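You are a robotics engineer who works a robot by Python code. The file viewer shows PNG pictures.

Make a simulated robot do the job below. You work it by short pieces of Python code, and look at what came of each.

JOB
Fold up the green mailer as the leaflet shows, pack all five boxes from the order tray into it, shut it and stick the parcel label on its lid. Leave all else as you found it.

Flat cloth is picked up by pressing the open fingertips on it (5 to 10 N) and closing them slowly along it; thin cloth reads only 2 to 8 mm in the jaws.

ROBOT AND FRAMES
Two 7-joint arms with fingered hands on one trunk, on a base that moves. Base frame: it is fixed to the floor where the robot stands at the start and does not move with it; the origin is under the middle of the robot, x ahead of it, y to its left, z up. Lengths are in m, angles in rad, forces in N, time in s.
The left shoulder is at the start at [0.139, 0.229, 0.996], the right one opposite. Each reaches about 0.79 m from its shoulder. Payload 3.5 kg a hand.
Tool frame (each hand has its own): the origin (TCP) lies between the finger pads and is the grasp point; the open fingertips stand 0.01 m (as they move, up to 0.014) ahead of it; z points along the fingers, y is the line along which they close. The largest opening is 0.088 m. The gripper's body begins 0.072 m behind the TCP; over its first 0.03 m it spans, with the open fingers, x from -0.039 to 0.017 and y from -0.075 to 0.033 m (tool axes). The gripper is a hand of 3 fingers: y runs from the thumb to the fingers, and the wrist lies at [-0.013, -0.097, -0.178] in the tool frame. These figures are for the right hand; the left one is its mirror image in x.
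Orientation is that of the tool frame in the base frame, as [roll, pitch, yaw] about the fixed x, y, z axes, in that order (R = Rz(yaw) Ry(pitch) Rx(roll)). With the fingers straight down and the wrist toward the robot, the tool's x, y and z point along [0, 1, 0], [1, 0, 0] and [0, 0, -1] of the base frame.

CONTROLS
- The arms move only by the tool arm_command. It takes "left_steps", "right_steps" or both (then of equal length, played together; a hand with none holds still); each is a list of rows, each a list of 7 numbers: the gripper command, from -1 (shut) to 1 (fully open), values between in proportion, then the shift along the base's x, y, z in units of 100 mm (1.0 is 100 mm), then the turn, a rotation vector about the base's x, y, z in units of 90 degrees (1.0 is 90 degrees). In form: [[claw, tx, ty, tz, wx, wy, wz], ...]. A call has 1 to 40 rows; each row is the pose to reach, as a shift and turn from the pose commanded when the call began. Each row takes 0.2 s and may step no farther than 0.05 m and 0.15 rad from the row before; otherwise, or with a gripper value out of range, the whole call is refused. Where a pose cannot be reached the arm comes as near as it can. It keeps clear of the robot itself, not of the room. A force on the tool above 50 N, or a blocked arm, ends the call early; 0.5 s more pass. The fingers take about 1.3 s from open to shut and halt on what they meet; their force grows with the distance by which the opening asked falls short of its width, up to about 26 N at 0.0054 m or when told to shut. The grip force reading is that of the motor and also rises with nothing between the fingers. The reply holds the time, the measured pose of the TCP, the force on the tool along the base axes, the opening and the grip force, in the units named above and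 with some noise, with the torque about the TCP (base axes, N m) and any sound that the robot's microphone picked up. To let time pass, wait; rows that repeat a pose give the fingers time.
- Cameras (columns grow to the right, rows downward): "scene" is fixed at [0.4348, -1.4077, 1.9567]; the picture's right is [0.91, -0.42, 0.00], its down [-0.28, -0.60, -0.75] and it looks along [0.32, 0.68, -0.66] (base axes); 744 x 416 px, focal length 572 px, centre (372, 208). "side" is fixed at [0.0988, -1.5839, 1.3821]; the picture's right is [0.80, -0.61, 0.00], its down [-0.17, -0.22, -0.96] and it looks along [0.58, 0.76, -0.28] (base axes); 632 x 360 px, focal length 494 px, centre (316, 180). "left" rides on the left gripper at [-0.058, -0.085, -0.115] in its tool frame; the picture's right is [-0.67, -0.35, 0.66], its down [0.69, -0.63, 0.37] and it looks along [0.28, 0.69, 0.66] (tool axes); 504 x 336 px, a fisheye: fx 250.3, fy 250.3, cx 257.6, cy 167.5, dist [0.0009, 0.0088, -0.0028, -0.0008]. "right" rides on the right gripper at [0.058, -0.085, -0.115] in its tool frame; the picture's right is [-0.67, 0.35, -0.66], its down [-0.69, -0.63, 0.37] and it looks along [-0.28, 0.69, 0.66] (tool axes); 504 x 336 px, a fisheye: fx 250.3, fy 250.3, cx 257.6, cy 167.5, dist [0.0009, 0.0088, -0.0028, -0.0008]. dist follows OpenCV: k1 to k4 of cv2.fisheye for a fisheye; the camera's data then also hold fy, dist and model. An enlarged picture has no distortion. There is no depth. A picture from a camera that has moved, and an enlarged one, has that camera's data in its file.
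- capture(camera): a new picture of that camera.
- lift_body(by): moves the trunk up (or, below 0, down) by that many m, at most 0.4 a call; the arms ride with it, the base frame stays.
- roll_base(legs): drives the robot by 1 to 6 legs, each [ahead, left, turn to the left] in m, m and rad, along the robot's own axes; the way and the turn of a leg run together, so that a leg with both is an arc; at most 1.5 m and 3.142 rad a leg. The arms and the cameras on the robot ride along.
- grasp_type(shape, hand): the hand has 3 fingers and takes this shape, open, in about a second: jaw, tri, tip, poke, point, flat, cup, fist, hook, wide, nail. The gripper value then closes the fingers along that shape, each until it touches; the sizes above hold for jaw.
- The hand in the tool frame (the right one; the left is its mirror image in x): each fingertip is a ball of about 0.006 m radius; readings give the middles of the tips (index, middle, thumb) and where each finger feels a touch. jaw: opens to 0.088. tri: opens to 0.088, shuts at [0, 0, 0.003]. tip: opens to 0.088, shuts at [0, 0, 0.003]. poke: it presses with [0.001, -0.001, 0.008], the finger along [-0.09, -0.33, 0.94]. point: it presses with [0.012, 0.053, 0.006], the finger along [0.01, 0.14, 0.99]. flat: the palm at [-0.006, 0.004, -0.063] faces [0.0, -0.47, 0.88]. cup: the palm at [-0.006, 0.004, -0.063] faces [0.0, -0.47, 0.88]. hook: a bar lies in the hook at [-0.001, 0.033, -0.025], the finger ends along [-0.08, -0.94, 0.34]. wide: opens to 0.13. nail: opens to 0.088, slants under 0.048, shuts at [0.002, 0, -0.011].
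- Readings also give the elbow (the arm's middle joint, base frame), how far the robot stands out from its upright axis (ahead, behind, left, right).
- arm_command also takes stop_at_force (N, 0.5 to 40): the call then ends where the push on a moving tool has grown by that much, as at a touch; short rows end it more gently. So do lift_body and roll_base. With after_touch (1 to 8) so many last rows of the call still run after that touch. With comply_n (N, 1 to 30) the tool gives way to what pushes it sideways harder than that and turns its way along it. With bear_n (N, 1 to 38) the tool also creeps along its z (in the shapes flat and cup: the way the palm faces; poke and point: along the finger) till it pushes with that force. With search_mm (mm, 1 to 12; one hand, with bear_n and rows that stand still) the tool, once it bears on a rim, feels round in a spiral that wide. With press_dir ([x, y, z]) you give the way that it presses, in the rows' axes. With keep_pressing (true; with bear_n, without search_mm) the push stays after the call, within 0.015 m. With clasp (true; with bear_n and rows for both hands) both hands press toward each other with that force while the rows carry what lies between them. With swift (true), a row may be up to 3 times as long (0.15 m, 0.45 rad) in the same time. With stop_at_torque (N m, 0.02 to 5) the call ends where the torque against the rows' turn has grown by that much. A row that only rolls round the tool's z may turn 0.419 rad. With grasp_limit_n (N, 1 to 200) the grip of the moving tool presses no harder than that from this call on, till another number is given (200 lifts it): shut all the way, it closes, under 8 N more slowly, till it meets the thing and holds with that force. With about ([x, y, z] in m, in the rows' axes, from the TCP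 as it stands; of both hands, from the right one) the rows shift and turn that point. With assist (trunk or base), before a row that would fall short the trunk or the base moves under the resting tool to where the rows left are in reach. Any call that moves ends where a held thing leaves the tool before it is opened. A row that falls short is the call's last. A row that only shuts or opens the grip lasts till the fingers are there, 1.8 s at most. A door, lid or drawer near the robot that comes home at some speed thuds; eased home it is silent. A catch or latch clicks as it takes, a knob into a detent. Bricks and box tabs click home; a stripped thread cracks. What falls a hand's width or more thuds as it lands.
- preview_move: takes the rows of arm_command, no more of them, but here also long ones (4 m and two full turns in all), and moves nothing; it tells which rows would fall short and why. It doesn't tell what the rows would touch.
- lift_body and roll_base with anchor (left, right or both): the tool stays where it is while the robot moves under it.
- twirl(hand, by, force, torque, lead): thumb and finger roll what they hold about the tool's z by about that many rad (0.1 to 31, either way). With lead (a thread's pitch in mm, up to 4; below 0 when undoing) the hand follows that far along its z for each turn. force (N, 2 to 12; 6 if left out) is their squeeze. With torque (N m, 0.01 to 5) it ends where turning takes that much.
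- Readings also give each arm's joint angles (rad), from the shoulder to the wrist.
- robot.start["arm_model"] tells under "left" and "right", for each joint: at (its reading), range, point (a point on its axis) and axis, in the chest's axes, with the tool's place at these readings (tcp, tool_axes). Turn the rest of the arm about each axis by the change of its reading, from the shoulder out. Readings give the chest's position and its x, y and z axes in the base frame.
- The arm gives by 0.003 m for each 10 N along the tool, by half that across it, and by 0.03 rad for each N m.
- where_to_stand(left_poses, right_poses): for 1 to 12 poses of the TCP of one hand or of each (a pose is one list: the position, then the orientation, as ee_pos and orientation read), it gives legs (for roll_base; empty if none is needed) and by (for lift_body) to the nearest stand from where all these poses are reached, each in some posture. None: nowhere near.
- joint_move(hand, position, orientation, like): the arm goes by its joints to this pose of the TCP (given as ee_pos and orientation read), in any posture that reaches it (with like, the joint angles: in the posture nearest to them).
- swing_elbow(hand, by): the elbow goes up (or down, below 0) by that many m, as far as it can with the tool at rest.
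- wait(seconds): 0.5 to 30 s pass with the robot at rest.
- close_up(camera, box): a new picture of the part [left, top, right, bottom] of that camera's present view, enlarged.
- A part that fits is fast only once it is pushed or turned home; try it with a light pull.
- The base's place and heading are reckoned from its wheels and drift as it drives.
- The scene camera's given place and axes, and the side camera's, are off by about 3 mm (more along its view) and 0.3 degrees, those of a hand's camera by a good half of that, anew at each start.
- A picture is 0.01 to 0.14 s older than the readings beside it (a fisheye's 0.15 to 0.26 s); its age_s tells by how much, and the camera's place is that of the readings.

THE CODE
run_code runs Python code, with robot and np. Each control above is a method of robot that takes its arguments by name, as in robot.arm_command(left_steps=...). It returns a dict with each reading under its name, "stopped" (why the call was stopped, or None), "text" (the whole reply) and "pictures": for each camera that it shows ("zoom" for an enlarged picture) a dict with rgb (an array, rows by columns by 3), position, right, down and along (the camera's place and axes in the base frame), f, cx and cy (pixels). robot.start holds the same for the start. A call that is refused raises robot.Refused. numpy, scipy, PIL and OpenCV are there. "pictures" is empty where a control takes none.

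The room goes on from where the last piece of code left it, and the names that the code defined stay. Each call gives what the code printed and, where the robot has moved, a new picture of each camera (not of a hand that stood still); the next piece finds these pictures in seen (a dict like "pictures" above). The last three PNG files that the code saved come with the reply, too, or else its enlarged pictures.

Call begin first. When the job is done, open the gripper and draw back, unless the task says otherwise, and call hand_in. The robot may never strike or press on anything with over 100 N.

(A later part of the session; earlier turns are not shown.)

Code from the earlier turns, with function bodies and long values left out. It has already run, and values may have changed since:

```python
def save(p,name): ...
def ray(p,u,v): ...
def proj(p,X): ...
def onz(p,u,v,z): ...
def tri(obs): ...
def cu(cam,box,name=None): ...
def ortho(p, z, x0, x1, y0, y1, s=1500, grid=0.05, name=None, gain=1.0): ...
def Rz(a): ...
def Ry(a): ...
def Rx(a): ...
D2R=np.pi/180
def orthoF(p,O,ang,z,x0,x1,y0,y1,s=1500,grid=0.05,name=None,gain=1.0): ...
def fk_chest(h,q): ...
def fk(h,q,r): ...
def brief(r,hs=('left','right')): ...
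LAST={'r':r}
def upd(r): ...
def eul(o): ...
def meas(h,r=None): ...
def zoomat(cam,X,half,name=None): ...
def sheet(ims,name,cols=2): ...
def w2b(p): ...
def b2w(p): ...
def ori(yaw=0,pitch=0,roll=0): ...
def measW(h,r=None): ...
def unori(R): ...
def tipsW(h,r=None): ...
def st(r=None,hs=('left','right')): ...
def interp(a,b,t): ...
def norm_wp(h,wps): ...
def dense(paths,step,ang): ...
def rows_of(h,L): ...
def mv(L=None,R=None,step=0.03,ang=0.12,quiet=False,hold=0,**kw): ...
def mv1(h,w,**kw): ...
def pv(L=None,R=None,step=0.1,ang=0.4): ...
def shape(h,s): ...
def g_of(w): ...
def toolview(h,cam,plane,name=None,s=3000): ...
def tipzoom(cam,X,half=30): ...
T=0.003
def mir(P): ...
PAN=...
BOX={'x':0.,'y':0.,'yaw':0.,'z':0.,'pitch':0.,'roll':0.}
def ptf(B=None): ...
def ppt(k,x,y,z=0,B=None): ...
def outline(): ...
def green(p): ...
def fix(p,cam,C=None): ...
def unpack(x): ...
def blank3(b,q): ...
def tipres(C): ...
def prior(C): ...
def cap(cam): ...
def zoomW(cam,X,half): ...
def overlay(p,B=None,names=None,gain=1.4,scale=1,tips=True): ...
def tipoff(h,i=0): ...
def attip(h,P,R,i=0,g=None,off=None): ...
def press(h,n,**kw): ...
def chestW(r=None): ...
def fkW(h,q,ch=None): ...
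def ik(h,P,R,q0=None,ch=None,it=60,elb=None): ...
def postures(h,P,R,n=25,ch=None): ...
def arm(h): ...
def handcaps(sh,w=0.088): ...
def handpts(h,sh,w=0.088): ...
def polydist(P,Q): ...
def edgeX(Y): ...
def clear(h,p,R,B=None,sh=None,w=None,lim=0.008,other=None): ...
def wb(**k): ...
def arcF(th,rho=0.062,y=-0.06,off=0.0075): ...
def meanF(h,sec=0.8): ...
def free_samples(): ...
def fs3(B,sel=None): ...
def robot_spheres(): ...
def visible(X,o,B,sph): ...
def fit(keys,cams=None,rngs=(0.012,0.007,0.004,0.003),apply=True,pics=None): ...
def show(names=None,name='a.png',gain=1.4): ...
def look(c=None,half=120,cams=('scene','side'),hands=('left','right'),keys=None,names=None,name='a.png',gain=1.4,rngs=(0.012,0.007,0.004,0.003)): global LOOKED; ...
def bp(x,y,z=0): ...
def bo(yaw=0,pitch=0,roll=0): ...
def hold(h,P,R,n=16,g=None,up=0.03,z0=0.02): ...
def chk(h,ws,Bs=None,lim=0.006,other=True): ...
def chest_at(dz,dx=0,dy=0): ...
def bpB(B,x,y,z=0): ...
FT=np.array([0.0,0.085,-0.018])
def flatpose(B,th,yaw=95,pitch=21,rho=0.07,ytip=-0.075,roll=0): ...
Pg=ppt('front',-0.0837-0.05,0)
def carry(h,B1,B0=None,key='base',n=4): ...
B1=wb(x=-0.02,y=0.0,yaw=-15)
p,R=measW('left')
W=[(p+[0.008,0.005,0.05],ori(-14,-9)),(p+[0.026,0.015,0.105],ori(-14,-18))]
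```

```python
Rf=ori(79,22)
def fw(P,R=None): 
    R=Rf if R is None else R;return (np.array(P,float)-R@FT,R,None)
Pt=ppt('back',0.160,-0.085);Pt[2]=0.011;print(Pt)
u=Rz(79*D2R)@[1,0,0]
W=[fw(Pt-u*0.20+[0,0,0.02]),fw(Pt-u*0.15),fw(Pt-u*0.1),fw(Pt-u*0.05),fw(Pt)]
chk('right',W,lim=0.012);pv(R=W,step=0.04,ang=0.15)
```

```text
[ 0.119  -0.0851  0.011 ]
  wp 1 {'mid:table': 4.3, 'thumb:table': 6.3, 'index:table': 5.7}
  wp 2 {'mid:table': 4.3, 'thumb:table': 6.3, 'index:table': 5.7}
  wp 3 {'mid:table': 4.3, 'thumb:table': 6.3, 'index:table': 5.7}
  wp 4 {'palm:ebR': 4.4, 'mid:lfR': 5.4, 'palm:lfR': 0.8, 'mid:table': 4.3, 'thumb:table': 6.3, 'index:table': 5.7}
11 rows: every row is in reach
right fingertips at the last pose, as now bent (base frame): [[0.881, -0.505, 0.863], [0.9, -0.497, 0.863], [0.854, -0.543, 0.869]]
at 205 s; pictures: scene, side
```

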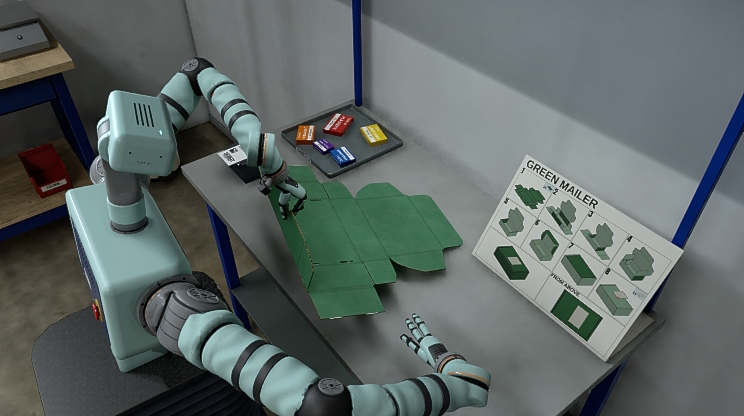

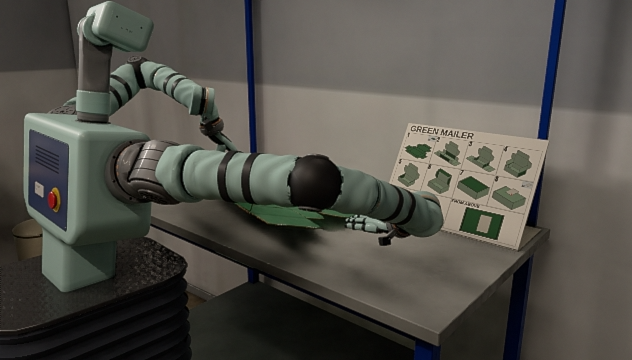

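```python
mv(R=W[:1],step=0.02);mv(R=W[1:],step=0.012,stop_at_force=4);arm('right')
p,R=measW('left')
mv(L=[([-0.092,0.046,0.11],ori(-13,-10)),([-0.10,0.047,0.056],ori(-13,-8))],step=0.01,ang=0.04,stop_at_force=4)
BOX.update(x=-0.024,y=0.032,z=0.012,pitch=-5,roll=-3,back=0,lid=-3)
look(keys='x y z yaw pitch roll front back lid',half=150,rngs=(0.025,0.015,0.007,0.004))
```

```text
t=207.3 stop=None
 r p=[ 0.067  -0.3496 -0.0172] o=[79.1 21.7 -0.2] F=[ 0.3 -0.   0.6] w=0.0000 g=0.0 tip0=[ 0.0701 -0.2812  0.0314]
  > left_touch: [[-0.0067, -0.0012, 0.0052], [0.0077, -0.0019, 0.0029], [-0.0004, -0.0039, 0.0024]]
  > right joints allow a turn about the tool's z of: [1.745, -0.524]
t=215.7 stop=None
 r p=[ 0.1047 -0.159  -0.0378] o=[79.  22.2 -0.1] F=[-0.7  0.1  0.7] w=0.0000 g=0.1 tip0=[ 0.1078 -0.0911  0.0115]
  > left_touch: [[-0.0057, 0.0, 0.0041], [0.0104, -0.0003, 0.0017], [-0.001, -0.0031, 0.0021]]
  > right joints allow a turn about the tool's z of: [3.491, -0.873]
right q [ 1.19   0.918 -1.342  1.152 -0.707  0.941  1.253] elbow [-0.1621 -0.4076  0.2092] trunk [-0.215, 0.239]
t=220.4 stop=None
 l p=[-0.099   0.0494  0.0578] o=[-13.   -8.5   0.1] F=[1.3 0.5 0.8] w=0.0001 g=20.2 tip0=[-0.0989  0.0438  0.0545]
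  > left_touch: [[-0.0054, -0.001, 0.0036], [0.0073, -0.0016, 0.0021], [0.0, -0.0035, 0.0017]]
  > left joints allow a turn about the tool's z of: [2.618, -1.047]
fit {'x': '-21.7(0.4)', 'y': '39.5(0.9)', 'z': '16.0(0.4)', 'yaw': '-10.9(0.1)', 'pitch': '-6.4(0.4)', 'roll': '-2.4(0.1)', 'front': '99.8(0.6)', 'back': '-6.7(1.1)', 'lid': '5.2(1.1)'} n 542 med 0.98
at 220 s; pictures: scene, right, left, side, a.png
```

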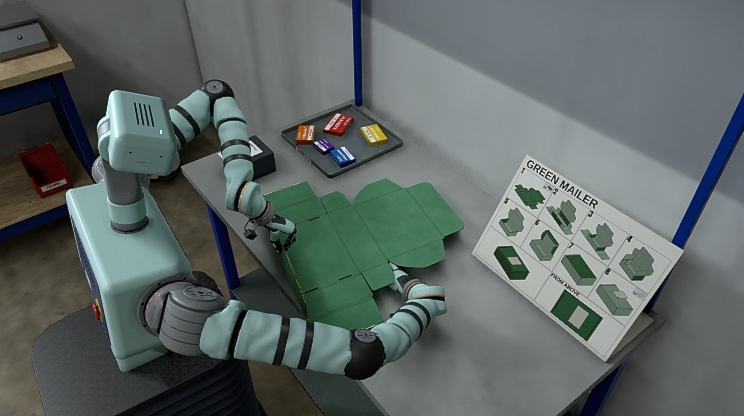

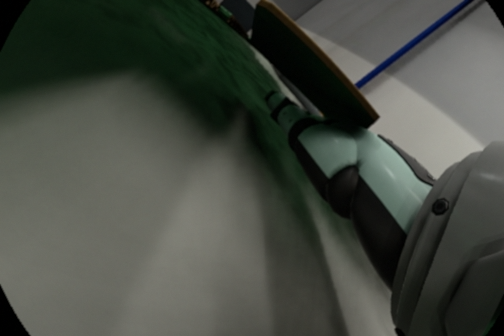

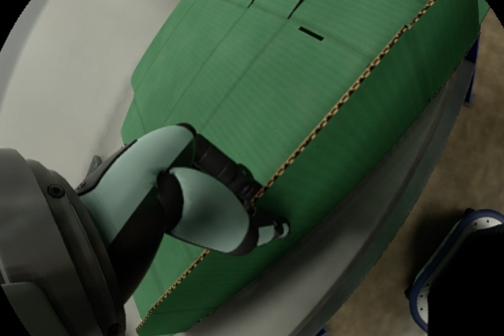

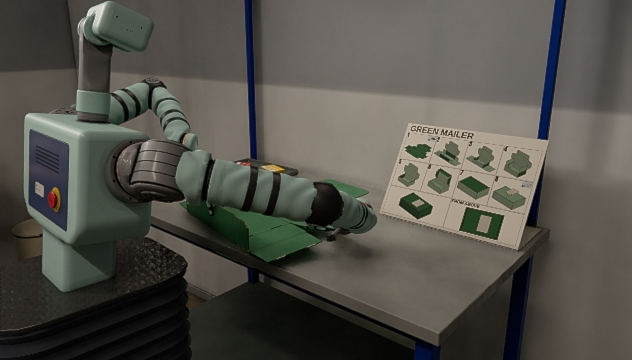

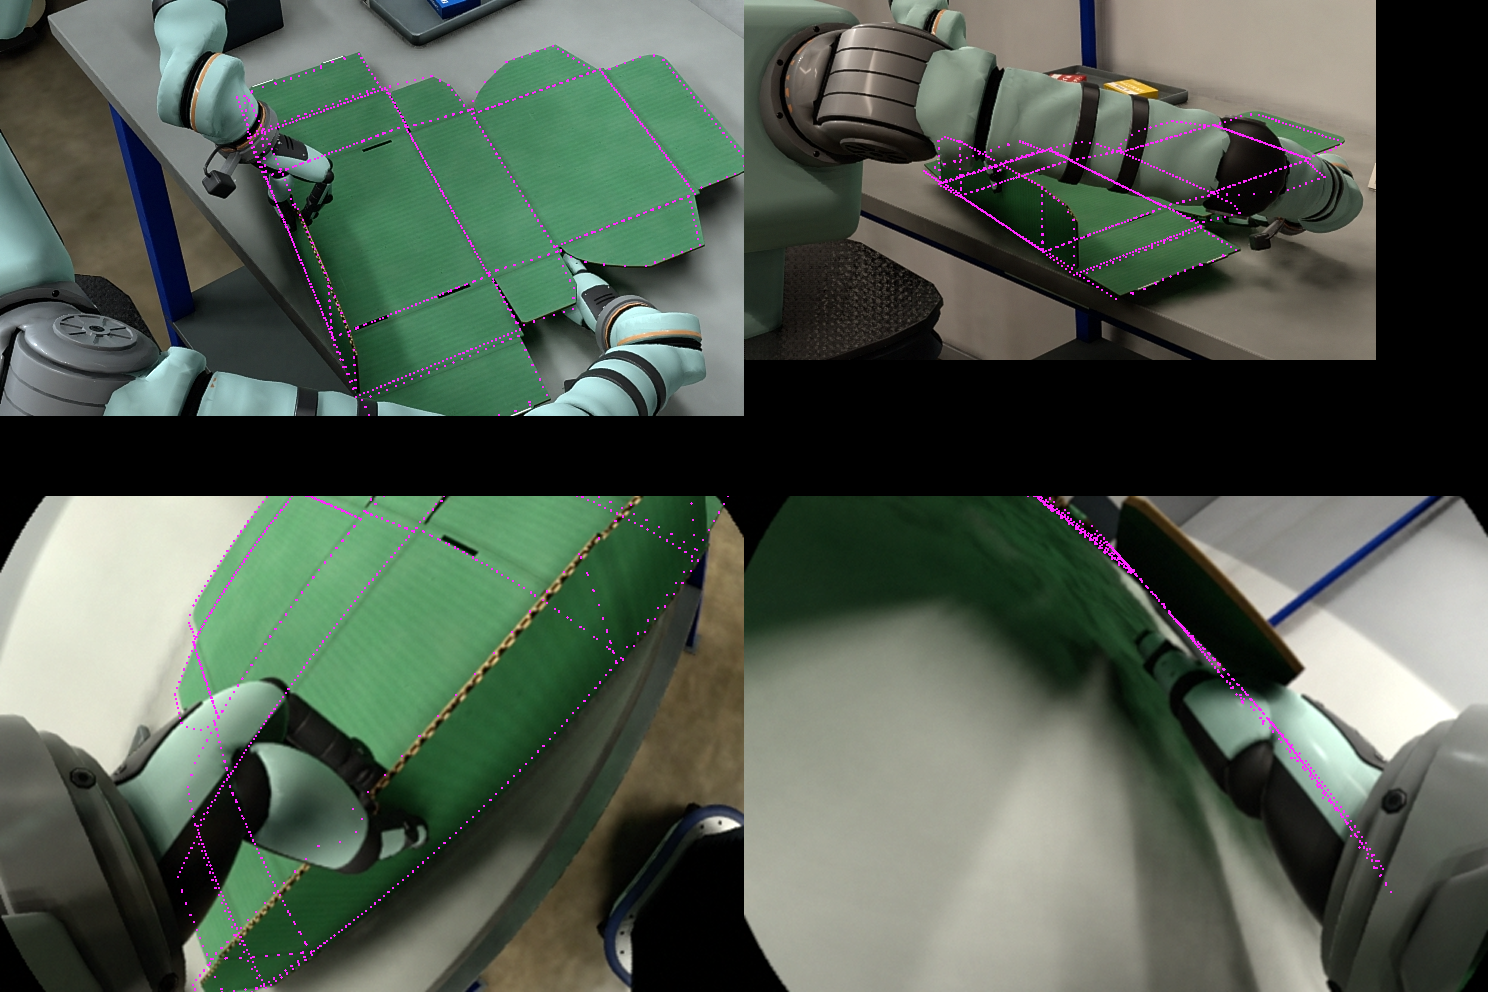

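```python
Bh=wb(z=0,pitch=0,roll=0,front=95,back=129,lid=4,tuck=1,sL=0,sR=0,x=-0.021,y=0.036,yaw=-11)
res=[]
for sh,w in[('jaw',0.088),('point',0.088),('flat',0.088),('poke',0.088)]:
  N,P,r=handpts('left',sh,w)
  for yaw in(0,-20,-40,-60):
    for pitch in(-20,-10,0,10,20,30):
        R=ori(yaw+Bh['yaw'],pitch);X=P@R.T;j=np.argmin(X[:,2]-r)
        for xc in(0.02,0.005,-0.01,-0.025):
            p=bpB(Bh,xc,-0.04,T+r[j])-X[j];c=clear('left',p,R,Bh,sh=sh,w=w,lim=0.03)
            m=min([v for k,v in c.items() if not k.endswith(('base','table'))]+[30])
            res.append((xc,m,sh,yaw,pitch,N[j]))
for xc in(0.02,0.005,-0.01,-0.025): print(sorted([r for r in res if r[0]==xc],key=lambda r:-r[1])[:5])
```

```text
[(0.02, -3.4, 'point', -20, 10, np.str_('index')), (0.02, -4.6, 'point', 0, 10, np.str_('index')), (0.02, -11.6, 'poke', -60, 0, np.str_('index')), (0.02, -11.8, 'jaw', -60, 10, np.str_('thumb')), (0.02, -12.0, 'poke', -60, -10, np.str_('index'))]
[(0.005, -7.0, 'point', 0, 0, np.str_('index')), (0.005, -7.3, 'point', -40, 10, np.str_('index')), (0.005, -7.9, 'poke', 0, 20, np.str_('index')), (0.005, -9.9, 'point', -20, 10, np.str_('index')), (0.005, -10.3, 'poke', -20, 20, np.str_('index'))]
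[(-0.01, -1.5, 'poke', 0, 20, np.str_('index')), (-0.01, -3.4, 'poke', 0, 10, np.str_('index')), (-0.01, -4.0, 'jaw', 0, 0, np.str_('index')), (-0.01, -5.6, 'poke', -20, 20, np.str_('index')), (-0.01, -6.1, 'point', -40, 10, np.str_('index'))]
[(-0.025, 0.9, 'poke', -20, 10, np.str_('index')), (-0.025, 0.3, 'jaw', -20, 0, np.str_('index')), (-0.025, -0.1, 'jaw', 0, 0, np.str_('index')), (-0.025, -2.4, 'poke', 0, 10, np.str_('index')), (-0.025, -6.4, 'poke', -20, 20, np.str_('index'))]
at 220 s; pictures: none, as the robot has not moved
```

```python
mv(L=[(None,None,g_of(0.04))],hold=2,quiet=True)
p,R=measW('left')
Bh['back']=15;Bh['lid']=-3
Rh=ori(-11-45)
mv(L=[(p+[0.005,0,0.055],None),(bpB(Bh,0.0,-0.03,0.11),Rh,g_of(0.075)),(bpB(Bh,0.0,-0.03,0.045),Rh)],step=0.025)
mv(L=[(bpB(Bh,0.0,-0.03,0.004),Rh)],step=0.004,stop_at_force=10)
press('left',18)
BOX.update(Bh)
look(keys='x y yaw front back lid ebR',half=150,rngs=(0.025,0.015,0.007,0.004))
for th in(95,105,115): print(th,clear('left',*measW('left'),wb(back=th,lid=2),lim=0.02))
```

```text
t=226.2 stop=None
 l p=[-0.029   0.0057  0.0454] o=[-55.7  -0.1   0. ] F=[ 0.5 -0.1  0. ] w=0.0766 g=0.0 tip0=[-0.0087 -0.0329  0.043 ]
  > left joints allow a turn about the tool's z of: [2.269, -1.396]
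t=228.8 stop=stopped in row 11 (left hand): the force on the tool changed by as much as was asked; the commanded pose now lies on the row's line, as far along as the tool got
 l p=[-0.0244  0.0047  0.0185] o=[-55.9   1.1   0.5] F=[1.3 1.  7.5] w=0.0763 g=0.1 tip0=[-0.0041 -0.034   0.017 ]
  > left_touch: [-, [0.0114, 0.0443, 0.01], -]
  > right_touch: [[0.0117, 0.0585, -0.0499], -, -]
  > left joints allow a turn about the tool's z of: [4.712, -1.396]
  > stopped in row 11 (left hand): the force on the tool changed by as much as was asked; the commanded pose now lies on the row's line, as far along as the tool got
t=231.2 stop=None
 l p=[-0.024   0.0048  0.0099] o=[-55.7   0.9   0.5] F=[ 1.8  2.5 18.8] w=0.0759 g=0.0 tip0=[-0.0036 -0.0339  0.0082]
  > left_mean force: [1.21, 2.27, 12.65]
  > left_still pressing with: 18
  > left_touch: [-, [0.0076, 0.0448, 0.0092], [-0.002, -0.0481, 0.0081]]
  > right_mean force: [-0.04, -1.56, -6.8]
  > right_touch: [[0.0121, 0.0588, -0.0511], -, [0.039, 0.0524, -0.0417]]
  > left joints allow a turn about the tool's z of: [0.349, -1.396]
fit {'x': '-21.3(0.2)', 'y': '32.1(0.6)', 'yaw': '-10.4(0.1)', 'front': '96.4(0.5)', 'back': '27.7(0.8)', 'lid': '-20.9(1.0)', 'ebR': '11.0(0.6)'} n 531 med 0.93
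95 {'mid:base': -1.3, 'thumb:base': -1.8, 'index:base': -1.5, 'mid:table': 1.7, 'thumb:table': 1.2, 'index:table': 1.5}
105 {'mid:base': -1.3, 'thumb:base': -1.8, 'index:base': -1.5, 'mid:back': 16.1, 'palm:lid': 18.9, 'mid:table': 1.7, 'thumb:table': 1.2, 'index:table': 1.5}
115 {'mid:base': -1.3, 'thumb:base': -1.8, 'index:base': -1.5, 'mid:back': 6.5, 'palm:back': 11.6, 'mid:lid': 6.4, 'wrist:lid': -5.1, 'palm:lid': 2.2, 'ring:lid': 8.0, 'wrist:tuck': -3.6, 'mid:table': 1.7, 'thumb:table': 1.2, 'index:table': 1.5}
at 231 s; pictures: scene, right, left, side, a.png
```

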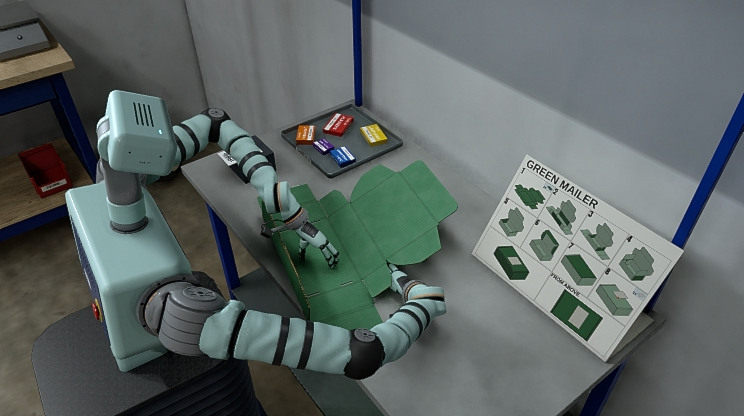

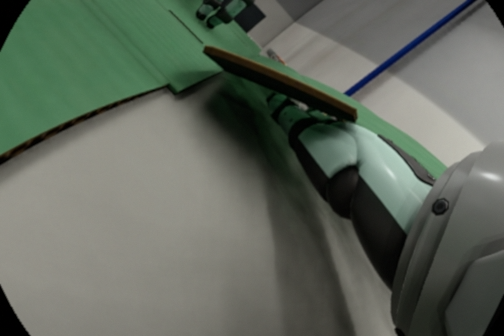

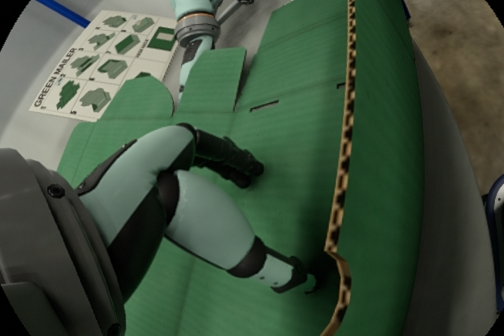

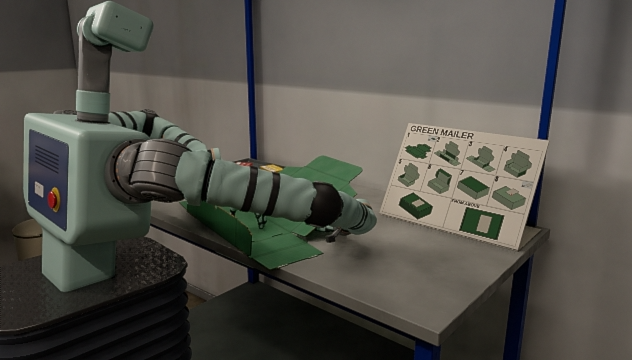

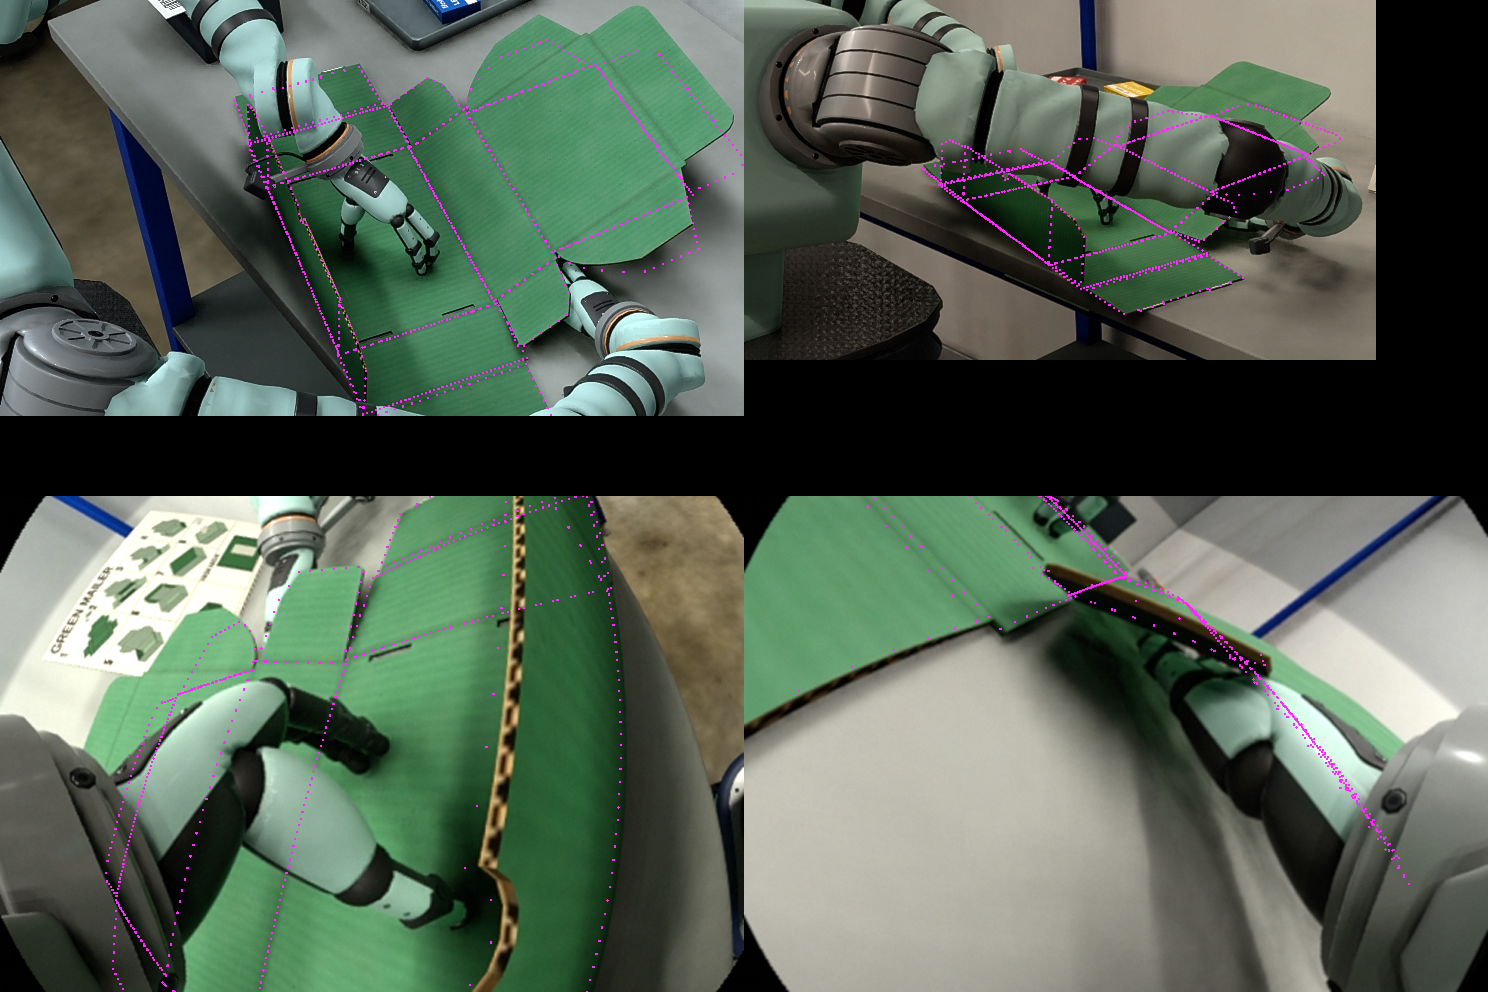

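```python
BOX.update(lid=-2);fit('back lid'.split())
print(ptf()['back'][0].T@(tipsW('right')[2]-ptf()['back'][1]))
ths=[35,45,55,65,75,85,95,104]
ARC=[flatpose(wb(lid=0,ebR=0),t,yaw=95,pitch=21,rho=min(0.066,0.045+(t-30)*0.0008),ytip=-0.07)[0] for t in ths]
chk('right',ARC,[wb(back=t,lid=0,ebR=5) for t in ths],lim=0.003);r=pv(R=ARC,step=0.04,ang=0.15)
if 'every row' in r['text']:
    mv(R=ARC[:4],step=0.008,stop_at_force=9);print(meanF('right'))
    mv(R=ARC[4:],step=0.008,stop_at_force=9);print(meanF('right'))
    BOX.update(back=101,lid=0,ebR=5)
    look(c=bp(0.03,0,0.1),keys='x y yaw front back lid ebR',half=170,rngs=(0.025,0.015,0.007,0.004))
```

```text
fit {'back': '26.7(0.4)', 'lid': '-1.0(0.5)'} n 687 med 0.51
[ 0.1249 -0.1351 -0.0079]
  wp 0 {'thumb:back': -0.0, 'thumb:ebR': 0.7, 'palm:ebR': 2.4, 'palm:lfR': -1.2}
  wp 1 {'thumb:back': 0.0, 'thumb:ebR': 1.4, 'palm:lfR': 2.4}
  wp 2 {'thumb:back': 0.0, 'thumb:ebR': 1.6}
  wp 3 {'thumb:back': 0.0, 'thumb:ebR': 1.9}
  wp 4 {'thumb:back': 0.0, 'thumb:ebR': 2.0}
  wp 5 {'thumb:back': 0.0, 'thumb:ebR': 2.2}
  wp 6 {'thumb:back': 0.0, 'thumb:ebR': 2.2}
  wp 7 {'thumb:back': 0.0, 'thumb:ebR': 2.3}
8 rows: every row is in reach
right fingertips at the last pose, as now bent (base frame): [[0.829, -0.485, 0.915], [0.848, -0.474, 0.915], [0.809, -0.523, 0.92]]
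t=234.5 stop=None
 r p=[ 0.1074 -0.1353  0.0044] o=[84.2 21.1  0.3] F=[ 4.9  1.3 -2.3] w=0.0003 g=0.0 tip0=[ 0.1045 -0.0666  0.0527]
  > left_still pressing with: 18
  > left_touch: [[-0.007, 0.0433, 0.009], [0.0079, 0.0444, 0.0091], [-0.0024, -0.0484, 0.0077]]
  > right_touch: [-, -, [0.0384, 0.0484, -0.0442]]
  > right joints allow a turn about the tool's z of: [3.491, -0.873]
[ 3.88  1.01 -1.75]
t=237.6 stop=None
 r p=[ 0.0644 -0.1289  0.0163] o=[84.7 21.3 -0.1] F=[ 3.2 -0.1 -0.2] w=0.0003 g=0.0 tip0=[ 0.0606 -0.0604  0.0648]
  > left_still pressing with: 18
  > left_touch: [[-0.0052, 0.0417, 0.0096], [0.0074, 0.0427, 0.009], [-0.0022, -0.0472, 0.0068]]
  > right_touch: [-, -, [0.0303, 0.0513, -0.0435]]
  > right joints allow a turn about the tool's z of: [3.491, -6.283]
[ 3.11 -1.09  0.97]
fit {'x': '-28.7(0.2)', 'y': '36.0(0.6)', 'yaw': '-8.3(0.1)', 'front': '94.7(0.5)', 'back': '95.8(0.4)', 'lid': '-1.8(0.6)', 'ebR': '2.8(0.5)'} n 791 med 0.72
at 239 s; pictures: scene, right, side, a.png
```

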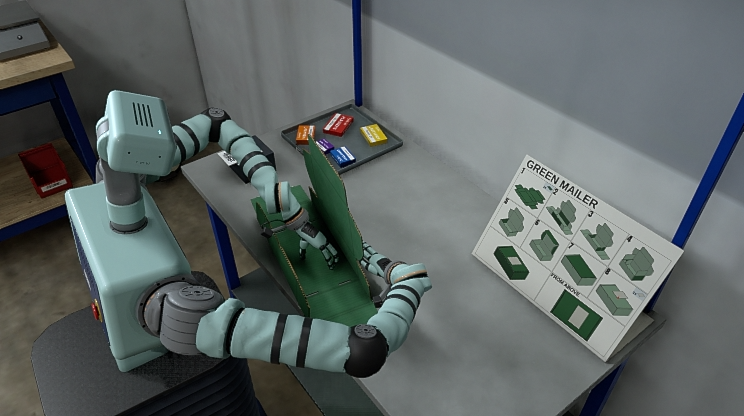

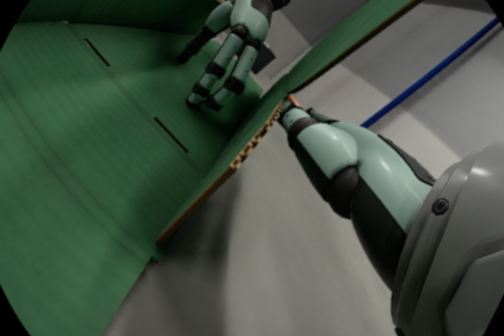

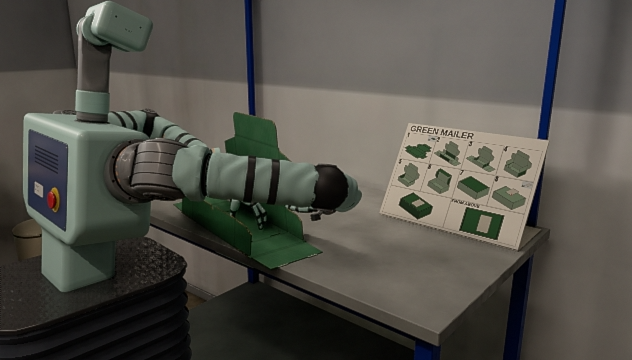

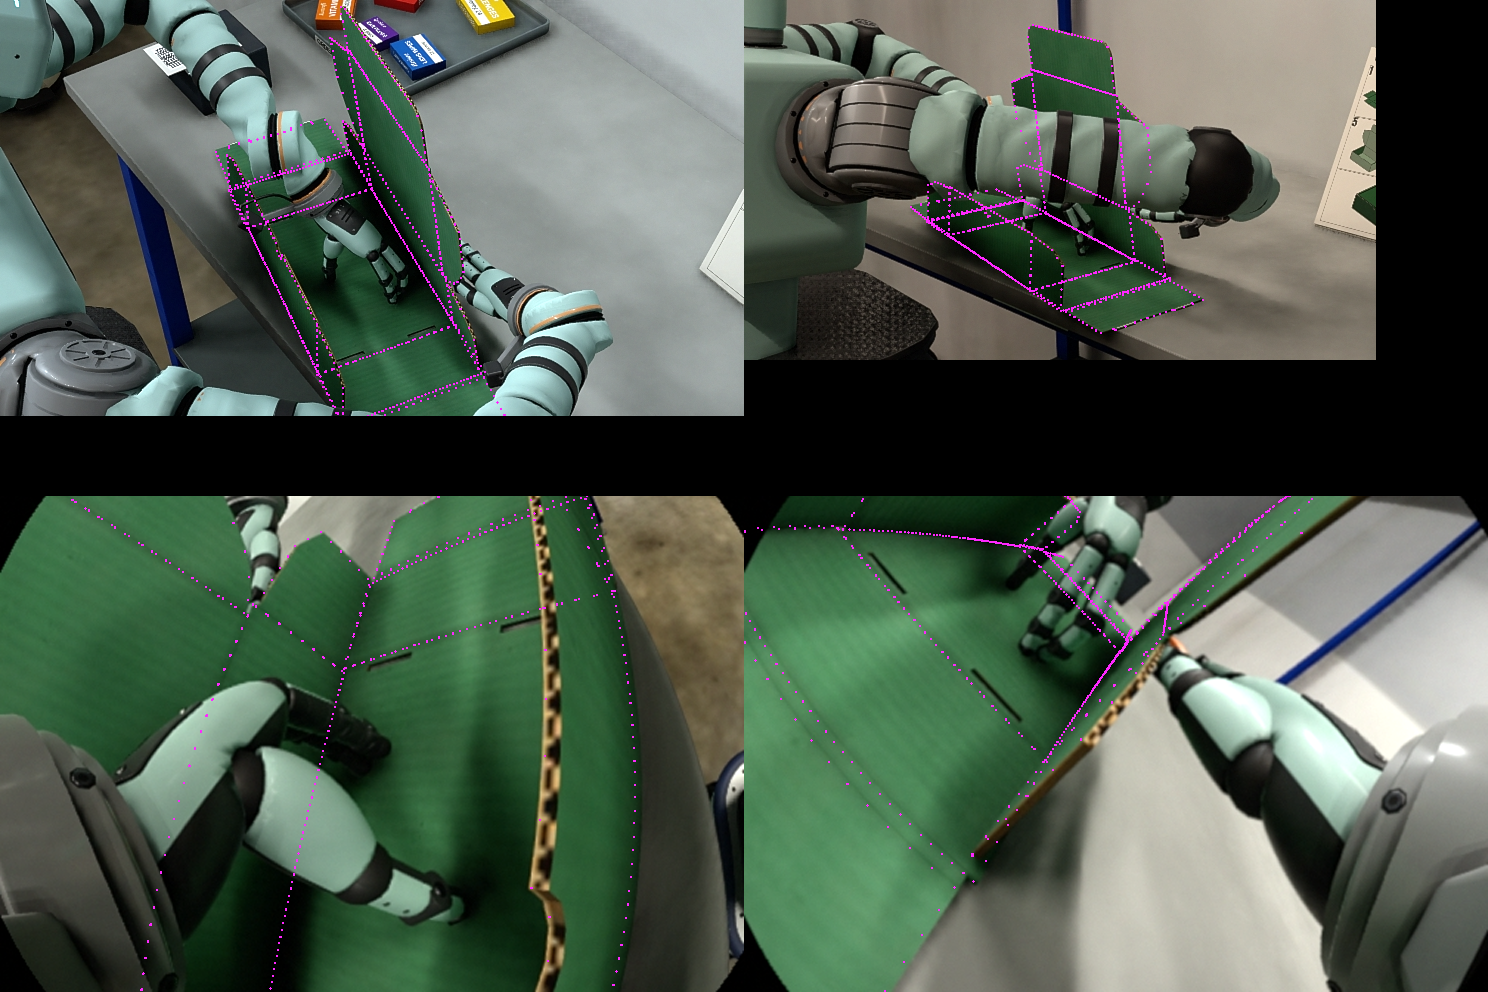

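```python
mv(R=[flatpose(wb(lid=0,ebR=0),t,rho=0.066,ytip=-0.06)[0] for t in(85,72,58)],step=0.01,quiet=True)
Ph=bp(-0.069,-0.05,0.0115);Rh=bo(0,0)
for th in(120,130): print(th,clear('left',Ph,Rh,wb(back=th,lid=4),w=0.044,lim=0.02))
p,R=measW('left')
W=[(p+[0,0,0.05],None),(p+[-0.02,0,0.10],bo(-30),g_of(0.05)),(bp(-0.069,-0.05,0.11),Rh,g_of(0.05))]
chk('left',[(w[0],R if w[1] is None else w[1]) for w in W],[wb(back=65)]*3,lim=0.01);pv(L=W+[(Ph,Rh)],step=0.04,ang=0.15)
mv(L=W)
BOX.update(back=62,lid=-2)
look(c=bp(0.03,0,0.1),keys='x y yaw front back lid ebR',half=170,rngs=(0.025,0.015,0.007,0.004))
```

```text
120 {'mid:base': -0.5, 'thumb:base': 8.0, 'index:base': -0.5, 'thumb:front': 3.0, 'palm:front': 2.3, 'mid:table': 2.5, 'thumb:table': 3.5, 'index:table': 2.5}
130 {'mid:base': -0.5, 'thumb:base': 8.0, 'index:base': -0.5, 'thumb:front': 3.0, 'palm:front': 2.3, 'wrist:tuck': 1.8, 'mid:table': 2.5, 'thumb:table': 3.5, 'index:table': 2.5}
12 rows: every row is in reach
left fingertips at the last pose, as now bent (base frame): [[0.699, -0.457, 0.85], [0.699, -0.443, 0.851], [0.615, -0.452, 0.852]]
t=243.7 stop=None
 l p=[-0.105  -0.0004  0.1022] o=[-8.3 -0.5  0. ] F=[0.3 0.2 0.1] w=0.0495 g=0.0 tip0=[-0.0756 -0.0098  0.0987]
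  > left joints allow a turn about the tool's z of: [2.967, -0.349]
fit {'x': '-30.5(0.2)', 'y': '38.1(0.4)', 'yaw': '-8.9(0.1)', 'front': '94.6(0.4)', 'back': '57.3(0.4)', 'lid': '-1.0(0.5)', 'ebR': '2.8(0.5)'} n 898 med 0.5
at 244 s; pictures: scene, right, left, side, a.png
```

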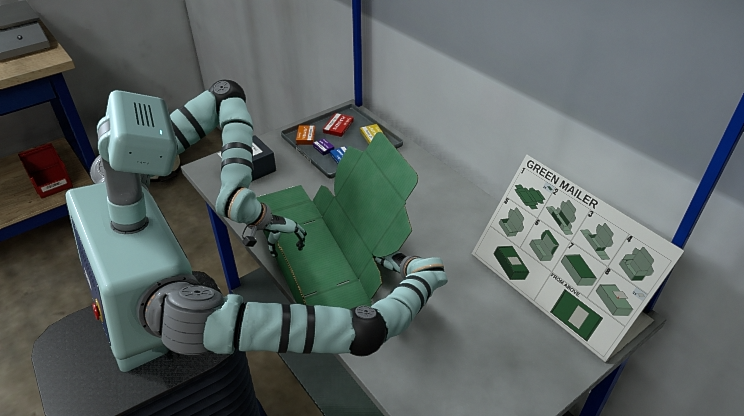

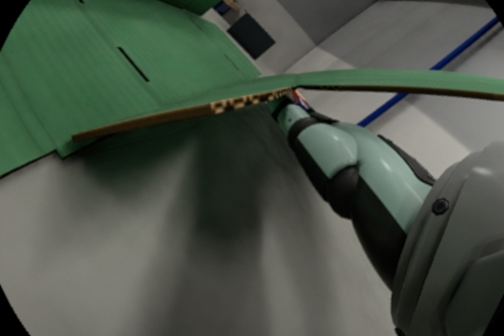

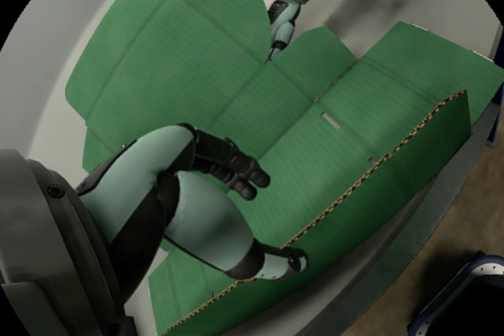

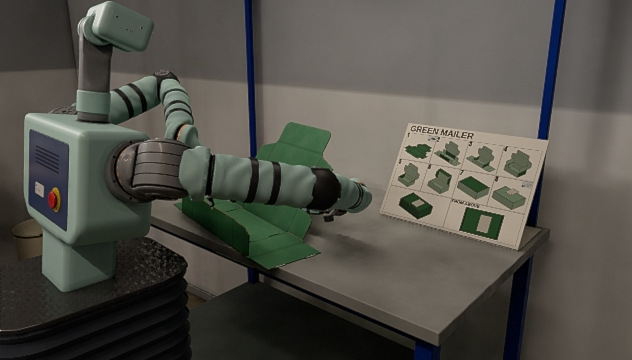

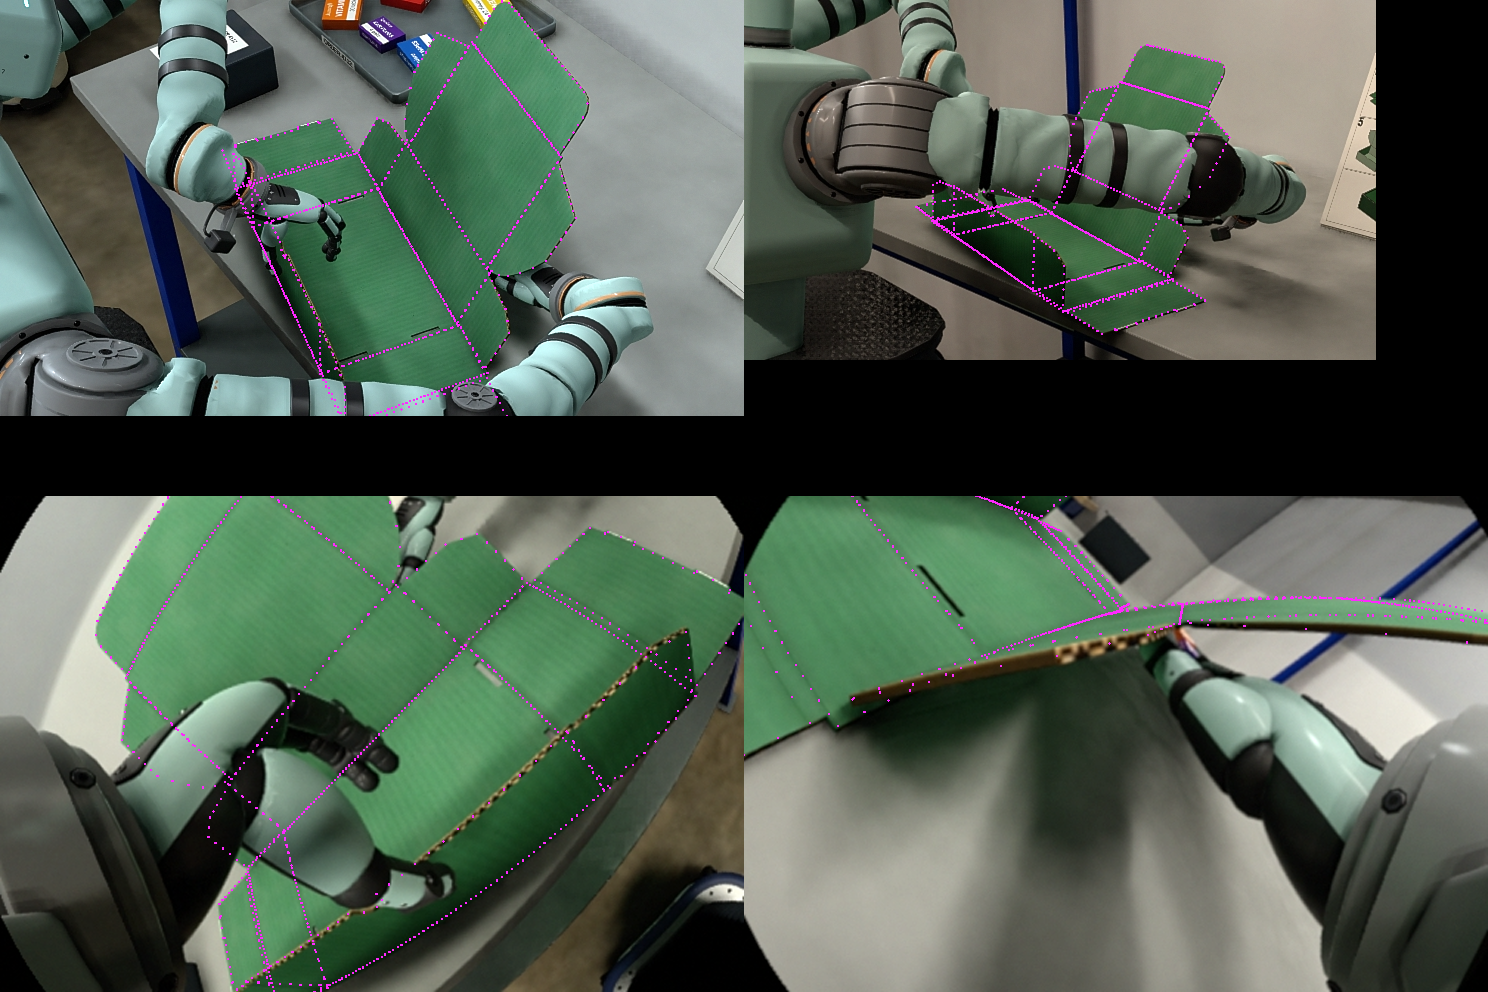

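```python
Rh=bo(0,0)
mv(L=[(bp(-0.069,-0.05,0.10),Rh,g_of(0.046)),(bp(-0.071,-0.05,0.025),Rh)],step=0.012,stop_at_force=4,quiet=True)
mv(L=[(bp(-0.071,-0.05,0.004),Rh)],step=0.003,stop_at_force=4)
press('left',18)
ths=[70,82,94,104,114,122,128]
ARC=[flatpose(wb(lid=0,ebR=0),t,rho=0.066,ytip=-0.05)[0] for t in ths]
chk('right',ARC,[wb(back=t,lid=2,ebR=2) for t in ths],lim=0.003)
mv(R=ARC,step=0.008,stop_at_force=9);print(meanF('right'))
BOX.update(back=123,lid=1,ebR=1)
look(c=bp(0.0,0,0.1),keys='x y yaw front back lid ebR',half=170,rngs=(0.025,0.015,0.007,0.004))
```

```text
t=249.2 stop=stopped in row 7 (left hand): the force on the tool changed by as much as was asked; the commanded pose now lies on the row's line, as far along as the tool got
 l p=[-0.1074 -0.0001  0.012 ] o=[-9.   0.   0.2] F=[-0.3  0.8  0.2] w=0.0459 g=0.1 tip0=[-0.08   -0.0093  0.009 ]
  > right_touch: [-, -, [0.0413, 0.0528, -0.0412]]
  > left joints allow a turn about the tool's z of: [2.618, -0.175]
  > stopped in row 7 (left hand): the force on the tool changed by as much as was asked; the commanded pose now lies on the row's line, as far along as the tool got
t=251.2 stop=None
 l p=[-0.1084 -0.0013  0.0104] o=[-9.   1.2  0.1] F=[-1.2  1.3 18.6] w=0.0455 g=0.0 tip0=[-0.0809 -0.0107  0.008 ]
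  > left_mean force: [-0.43, 0.72, 16.87]
  > left_still pressing with: 18
  > left_touch: [[-0.0075, 0.0313, 0.01], [0.0085, 0.0279, 0.0101], -]
  > right_mean force: [0.25, -0.1, -0.11]
  > left joints allow a turn about the tool's z of: [2.618, -0.175]
  wp 0 {'thumb:back': 0.0, 'thumb:ebR': 2.8}
  wp 1 {'thumb:back': -0.0}
  wp 2 {'thumb:back': -0.0}
  wp 3 {'thumb:back': -0.0}
  wp 4 {'thumb:back': -0.0}
  wp 5 {'thumb:back': -0.0}
  wp 6 {'thumb:back': 0.0}
t=255.3 stop=None
 r p=[ 0.0365 -0.0961  0.0068] o=[85.4 21.3  0.6] F=[ 6.9 -1.1  2.9] w=0.0003 g=0.1 tip0=[ 0.0322 -0.0278  0.0555]
  > left_still pressing with: 18
  > left_touch: [[-0.0085, 0.0308, 0.01], [0.008, 0.0275, 0.0101], -]
  > right_touch: [-, -, [0.0356, 0.0514, -0.0326]]
  > right joints allow a turn about the tool's z of: [3.491, -6.283]
[ 7.15 -1.37  1.7 ]
fit {'x': '-31.1(0.2)', 'y': '39.1(0.8)', 'yaw': '-9.4(0.1)', 'front': '96.4(0.4)', 'back': '117.9(0.5)', 'lid': '4.1(0.8)', 'ebR': '2.1(0.6)'} n 605 med 0.57
at 256 s; pictures: scene, right, left, side, a.png
```

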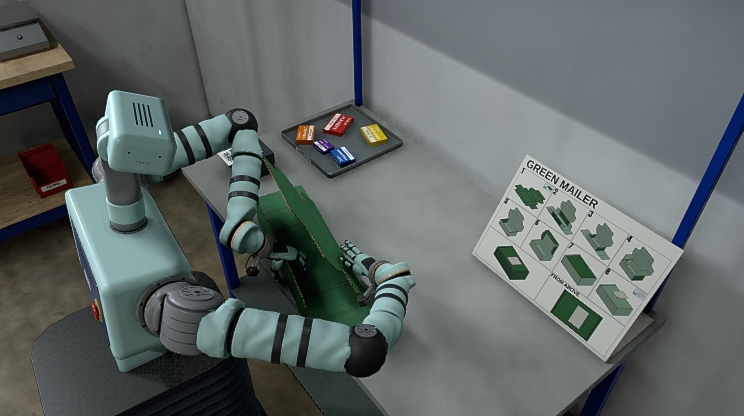

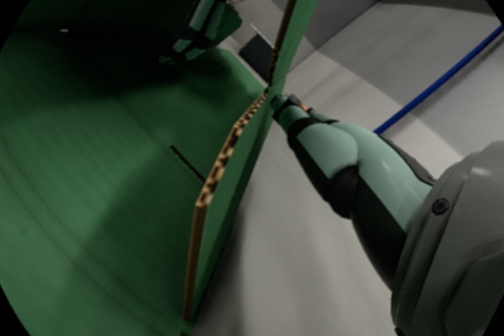

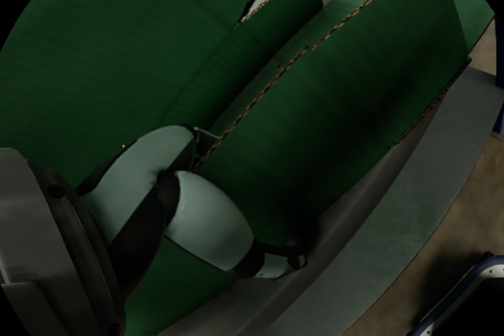

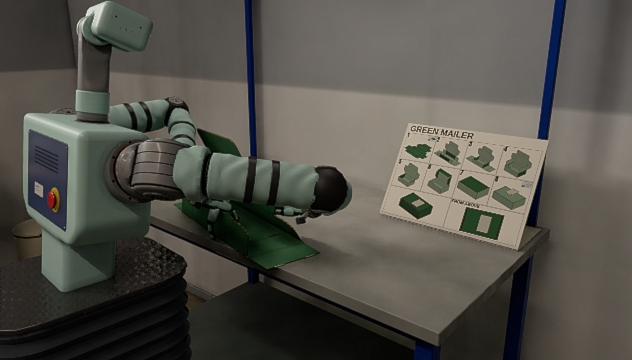

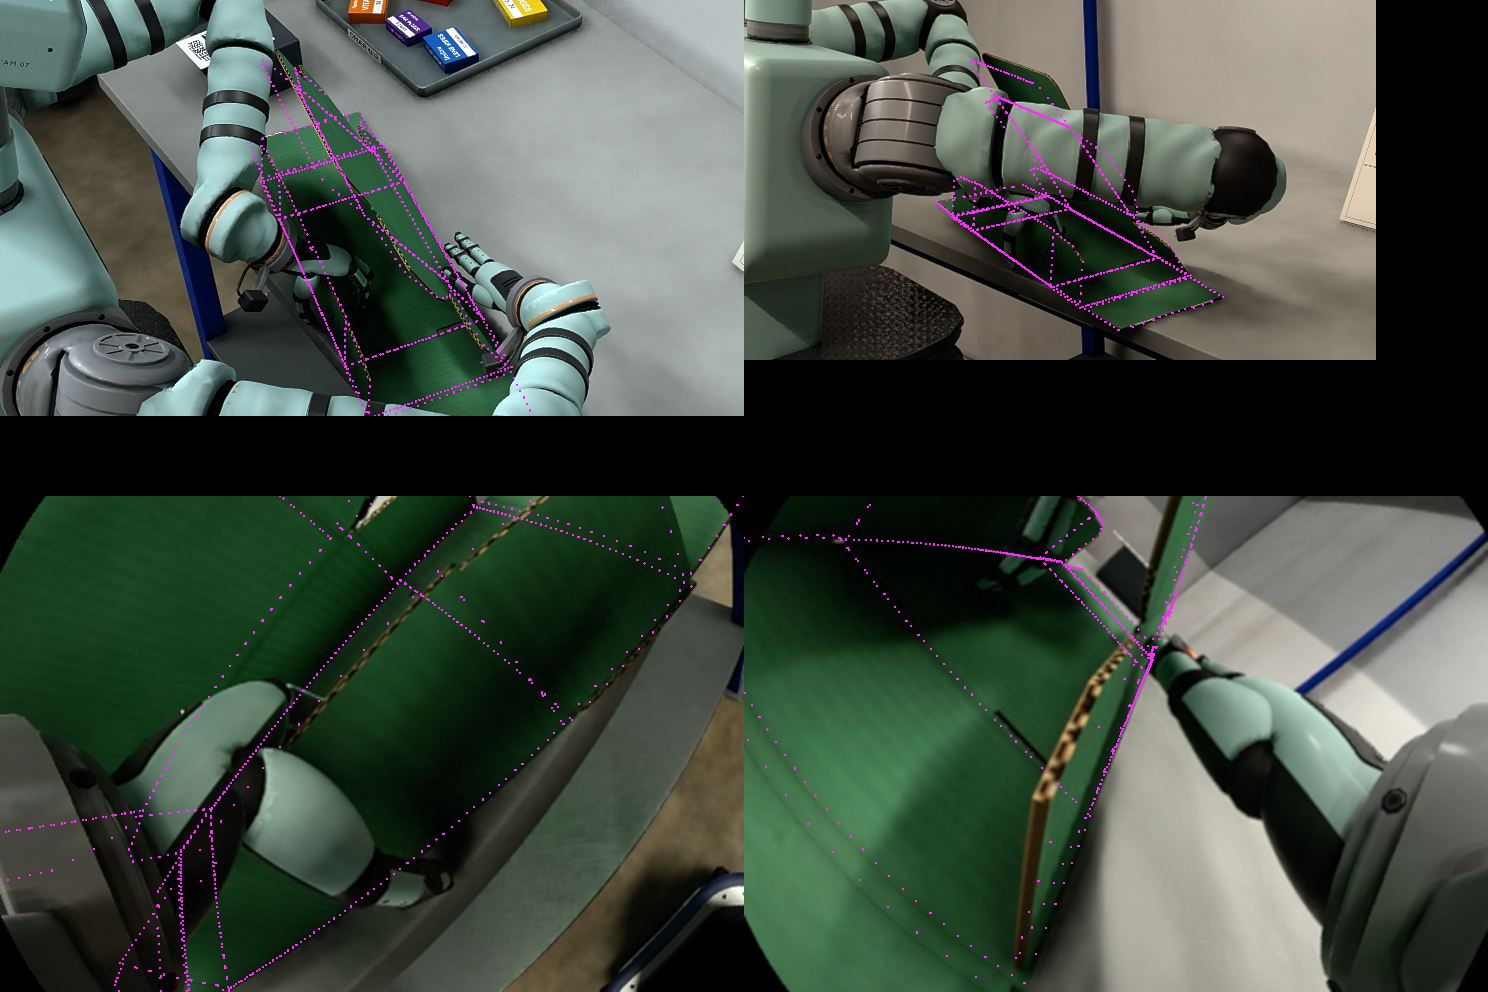

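```python
mv(R=[flatpose(wb(lid=0,ebR=0),t,rho=0.066,ytip=-0.05)[0] for t in(115,100,85,72)],step=0.01,quiet=True)
BOX.update(back=80,lid=0)
look(c=bp(0.0,0,0.1),keys='x y yaw front back lid tuck ebR',half=170,rngs=(0.025,0.015,0.007,0.004),name='b.png')
arm('left')
r=upd(robot.swing_elbow(hand='left',by=-0.2));st();arm('left');print(fkW('left',LAST['r']['left_joint angles'])[2])
def armclear(h,q=None,B=None):
    pts=fkW(h,LAST['r'][h+'_joint angles'] if q is None else q)[2];F=ptf(B);out={}
    X=np.r_[np.linspace(pts[3],pts[5],12),np.linspace(pts[5],pts[6],3)]
    for k in PAN:
        L=(X-F[k][1])@F[k][0];d=(np.hypot(polydist(np.array(PAN[k][3]),L[:,:2]),L[:,2])-0.052).min()
        if d<0.03: out[k]=round(d*1000)
    return out
print(armclear('left',B=wb(back=130,lid=4,tuck=1)))
```

```text
fit {'x': '-31.0(0.2)', 'y': '40.0(0.5)', 'yaw': '-9.2(0.1)', 'front': '94.4(0.5)', 'back': '81.8(0.5)', 'lid': '0.5(0.7)', 'tuck': '0.8(0.9)', 'ebR': '-0.7(0.5)'} n 767 med 0.54
left q [ 1.759  0.527 -1.773  2.285  1.278 -1.801  2.728] elbow [-0.0854  0.2571  0.3149] trunk [-0.213, 0.241]
t=259.6 stop=None
 l p=[-0.1085 -0.001   0.0099] o=[-8.9  1.2  0.2] F=[-0.8  2.6 17.1] w=0.0464 g=0.2 tip0=[-0.0802 -0.0108  0.0072]
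 r p=[ 0.0938 -0.1063  0.0075] o=[86.4 20.6 -0.8] F=[-0.5  1.  -0.8] w=0.0003 g=0.0 tip0=[ 0.0878 -0.0373  0.0551]
  > left_touch: [[-0.0081, 0.031, 0.0086], [0.0087, 0.0292, 0.0091], -]
left q [ 1.042  0.459 -1.196  2.276  1.281 -2.436  2.431] elbow [-0.1468  0.2994  0.12  ] trunk [-0.213, 0.241]
[[-0.4132  0.1769  0.2816]
 [-0.3939  0.2411  0.2883]
 [-0.3232  0.2671  0.2384]
 [-0.1499  0.3001  0.1194]
 [-0.1536  0.2051  0.1324]
 [-0.2094  0.0278  0.1892]
 [-0.1756  0.0227  0.1461]]
{'lid': 16, 'tuck': 7}
at 260 s; pictures: scene, right, side, b.png
```

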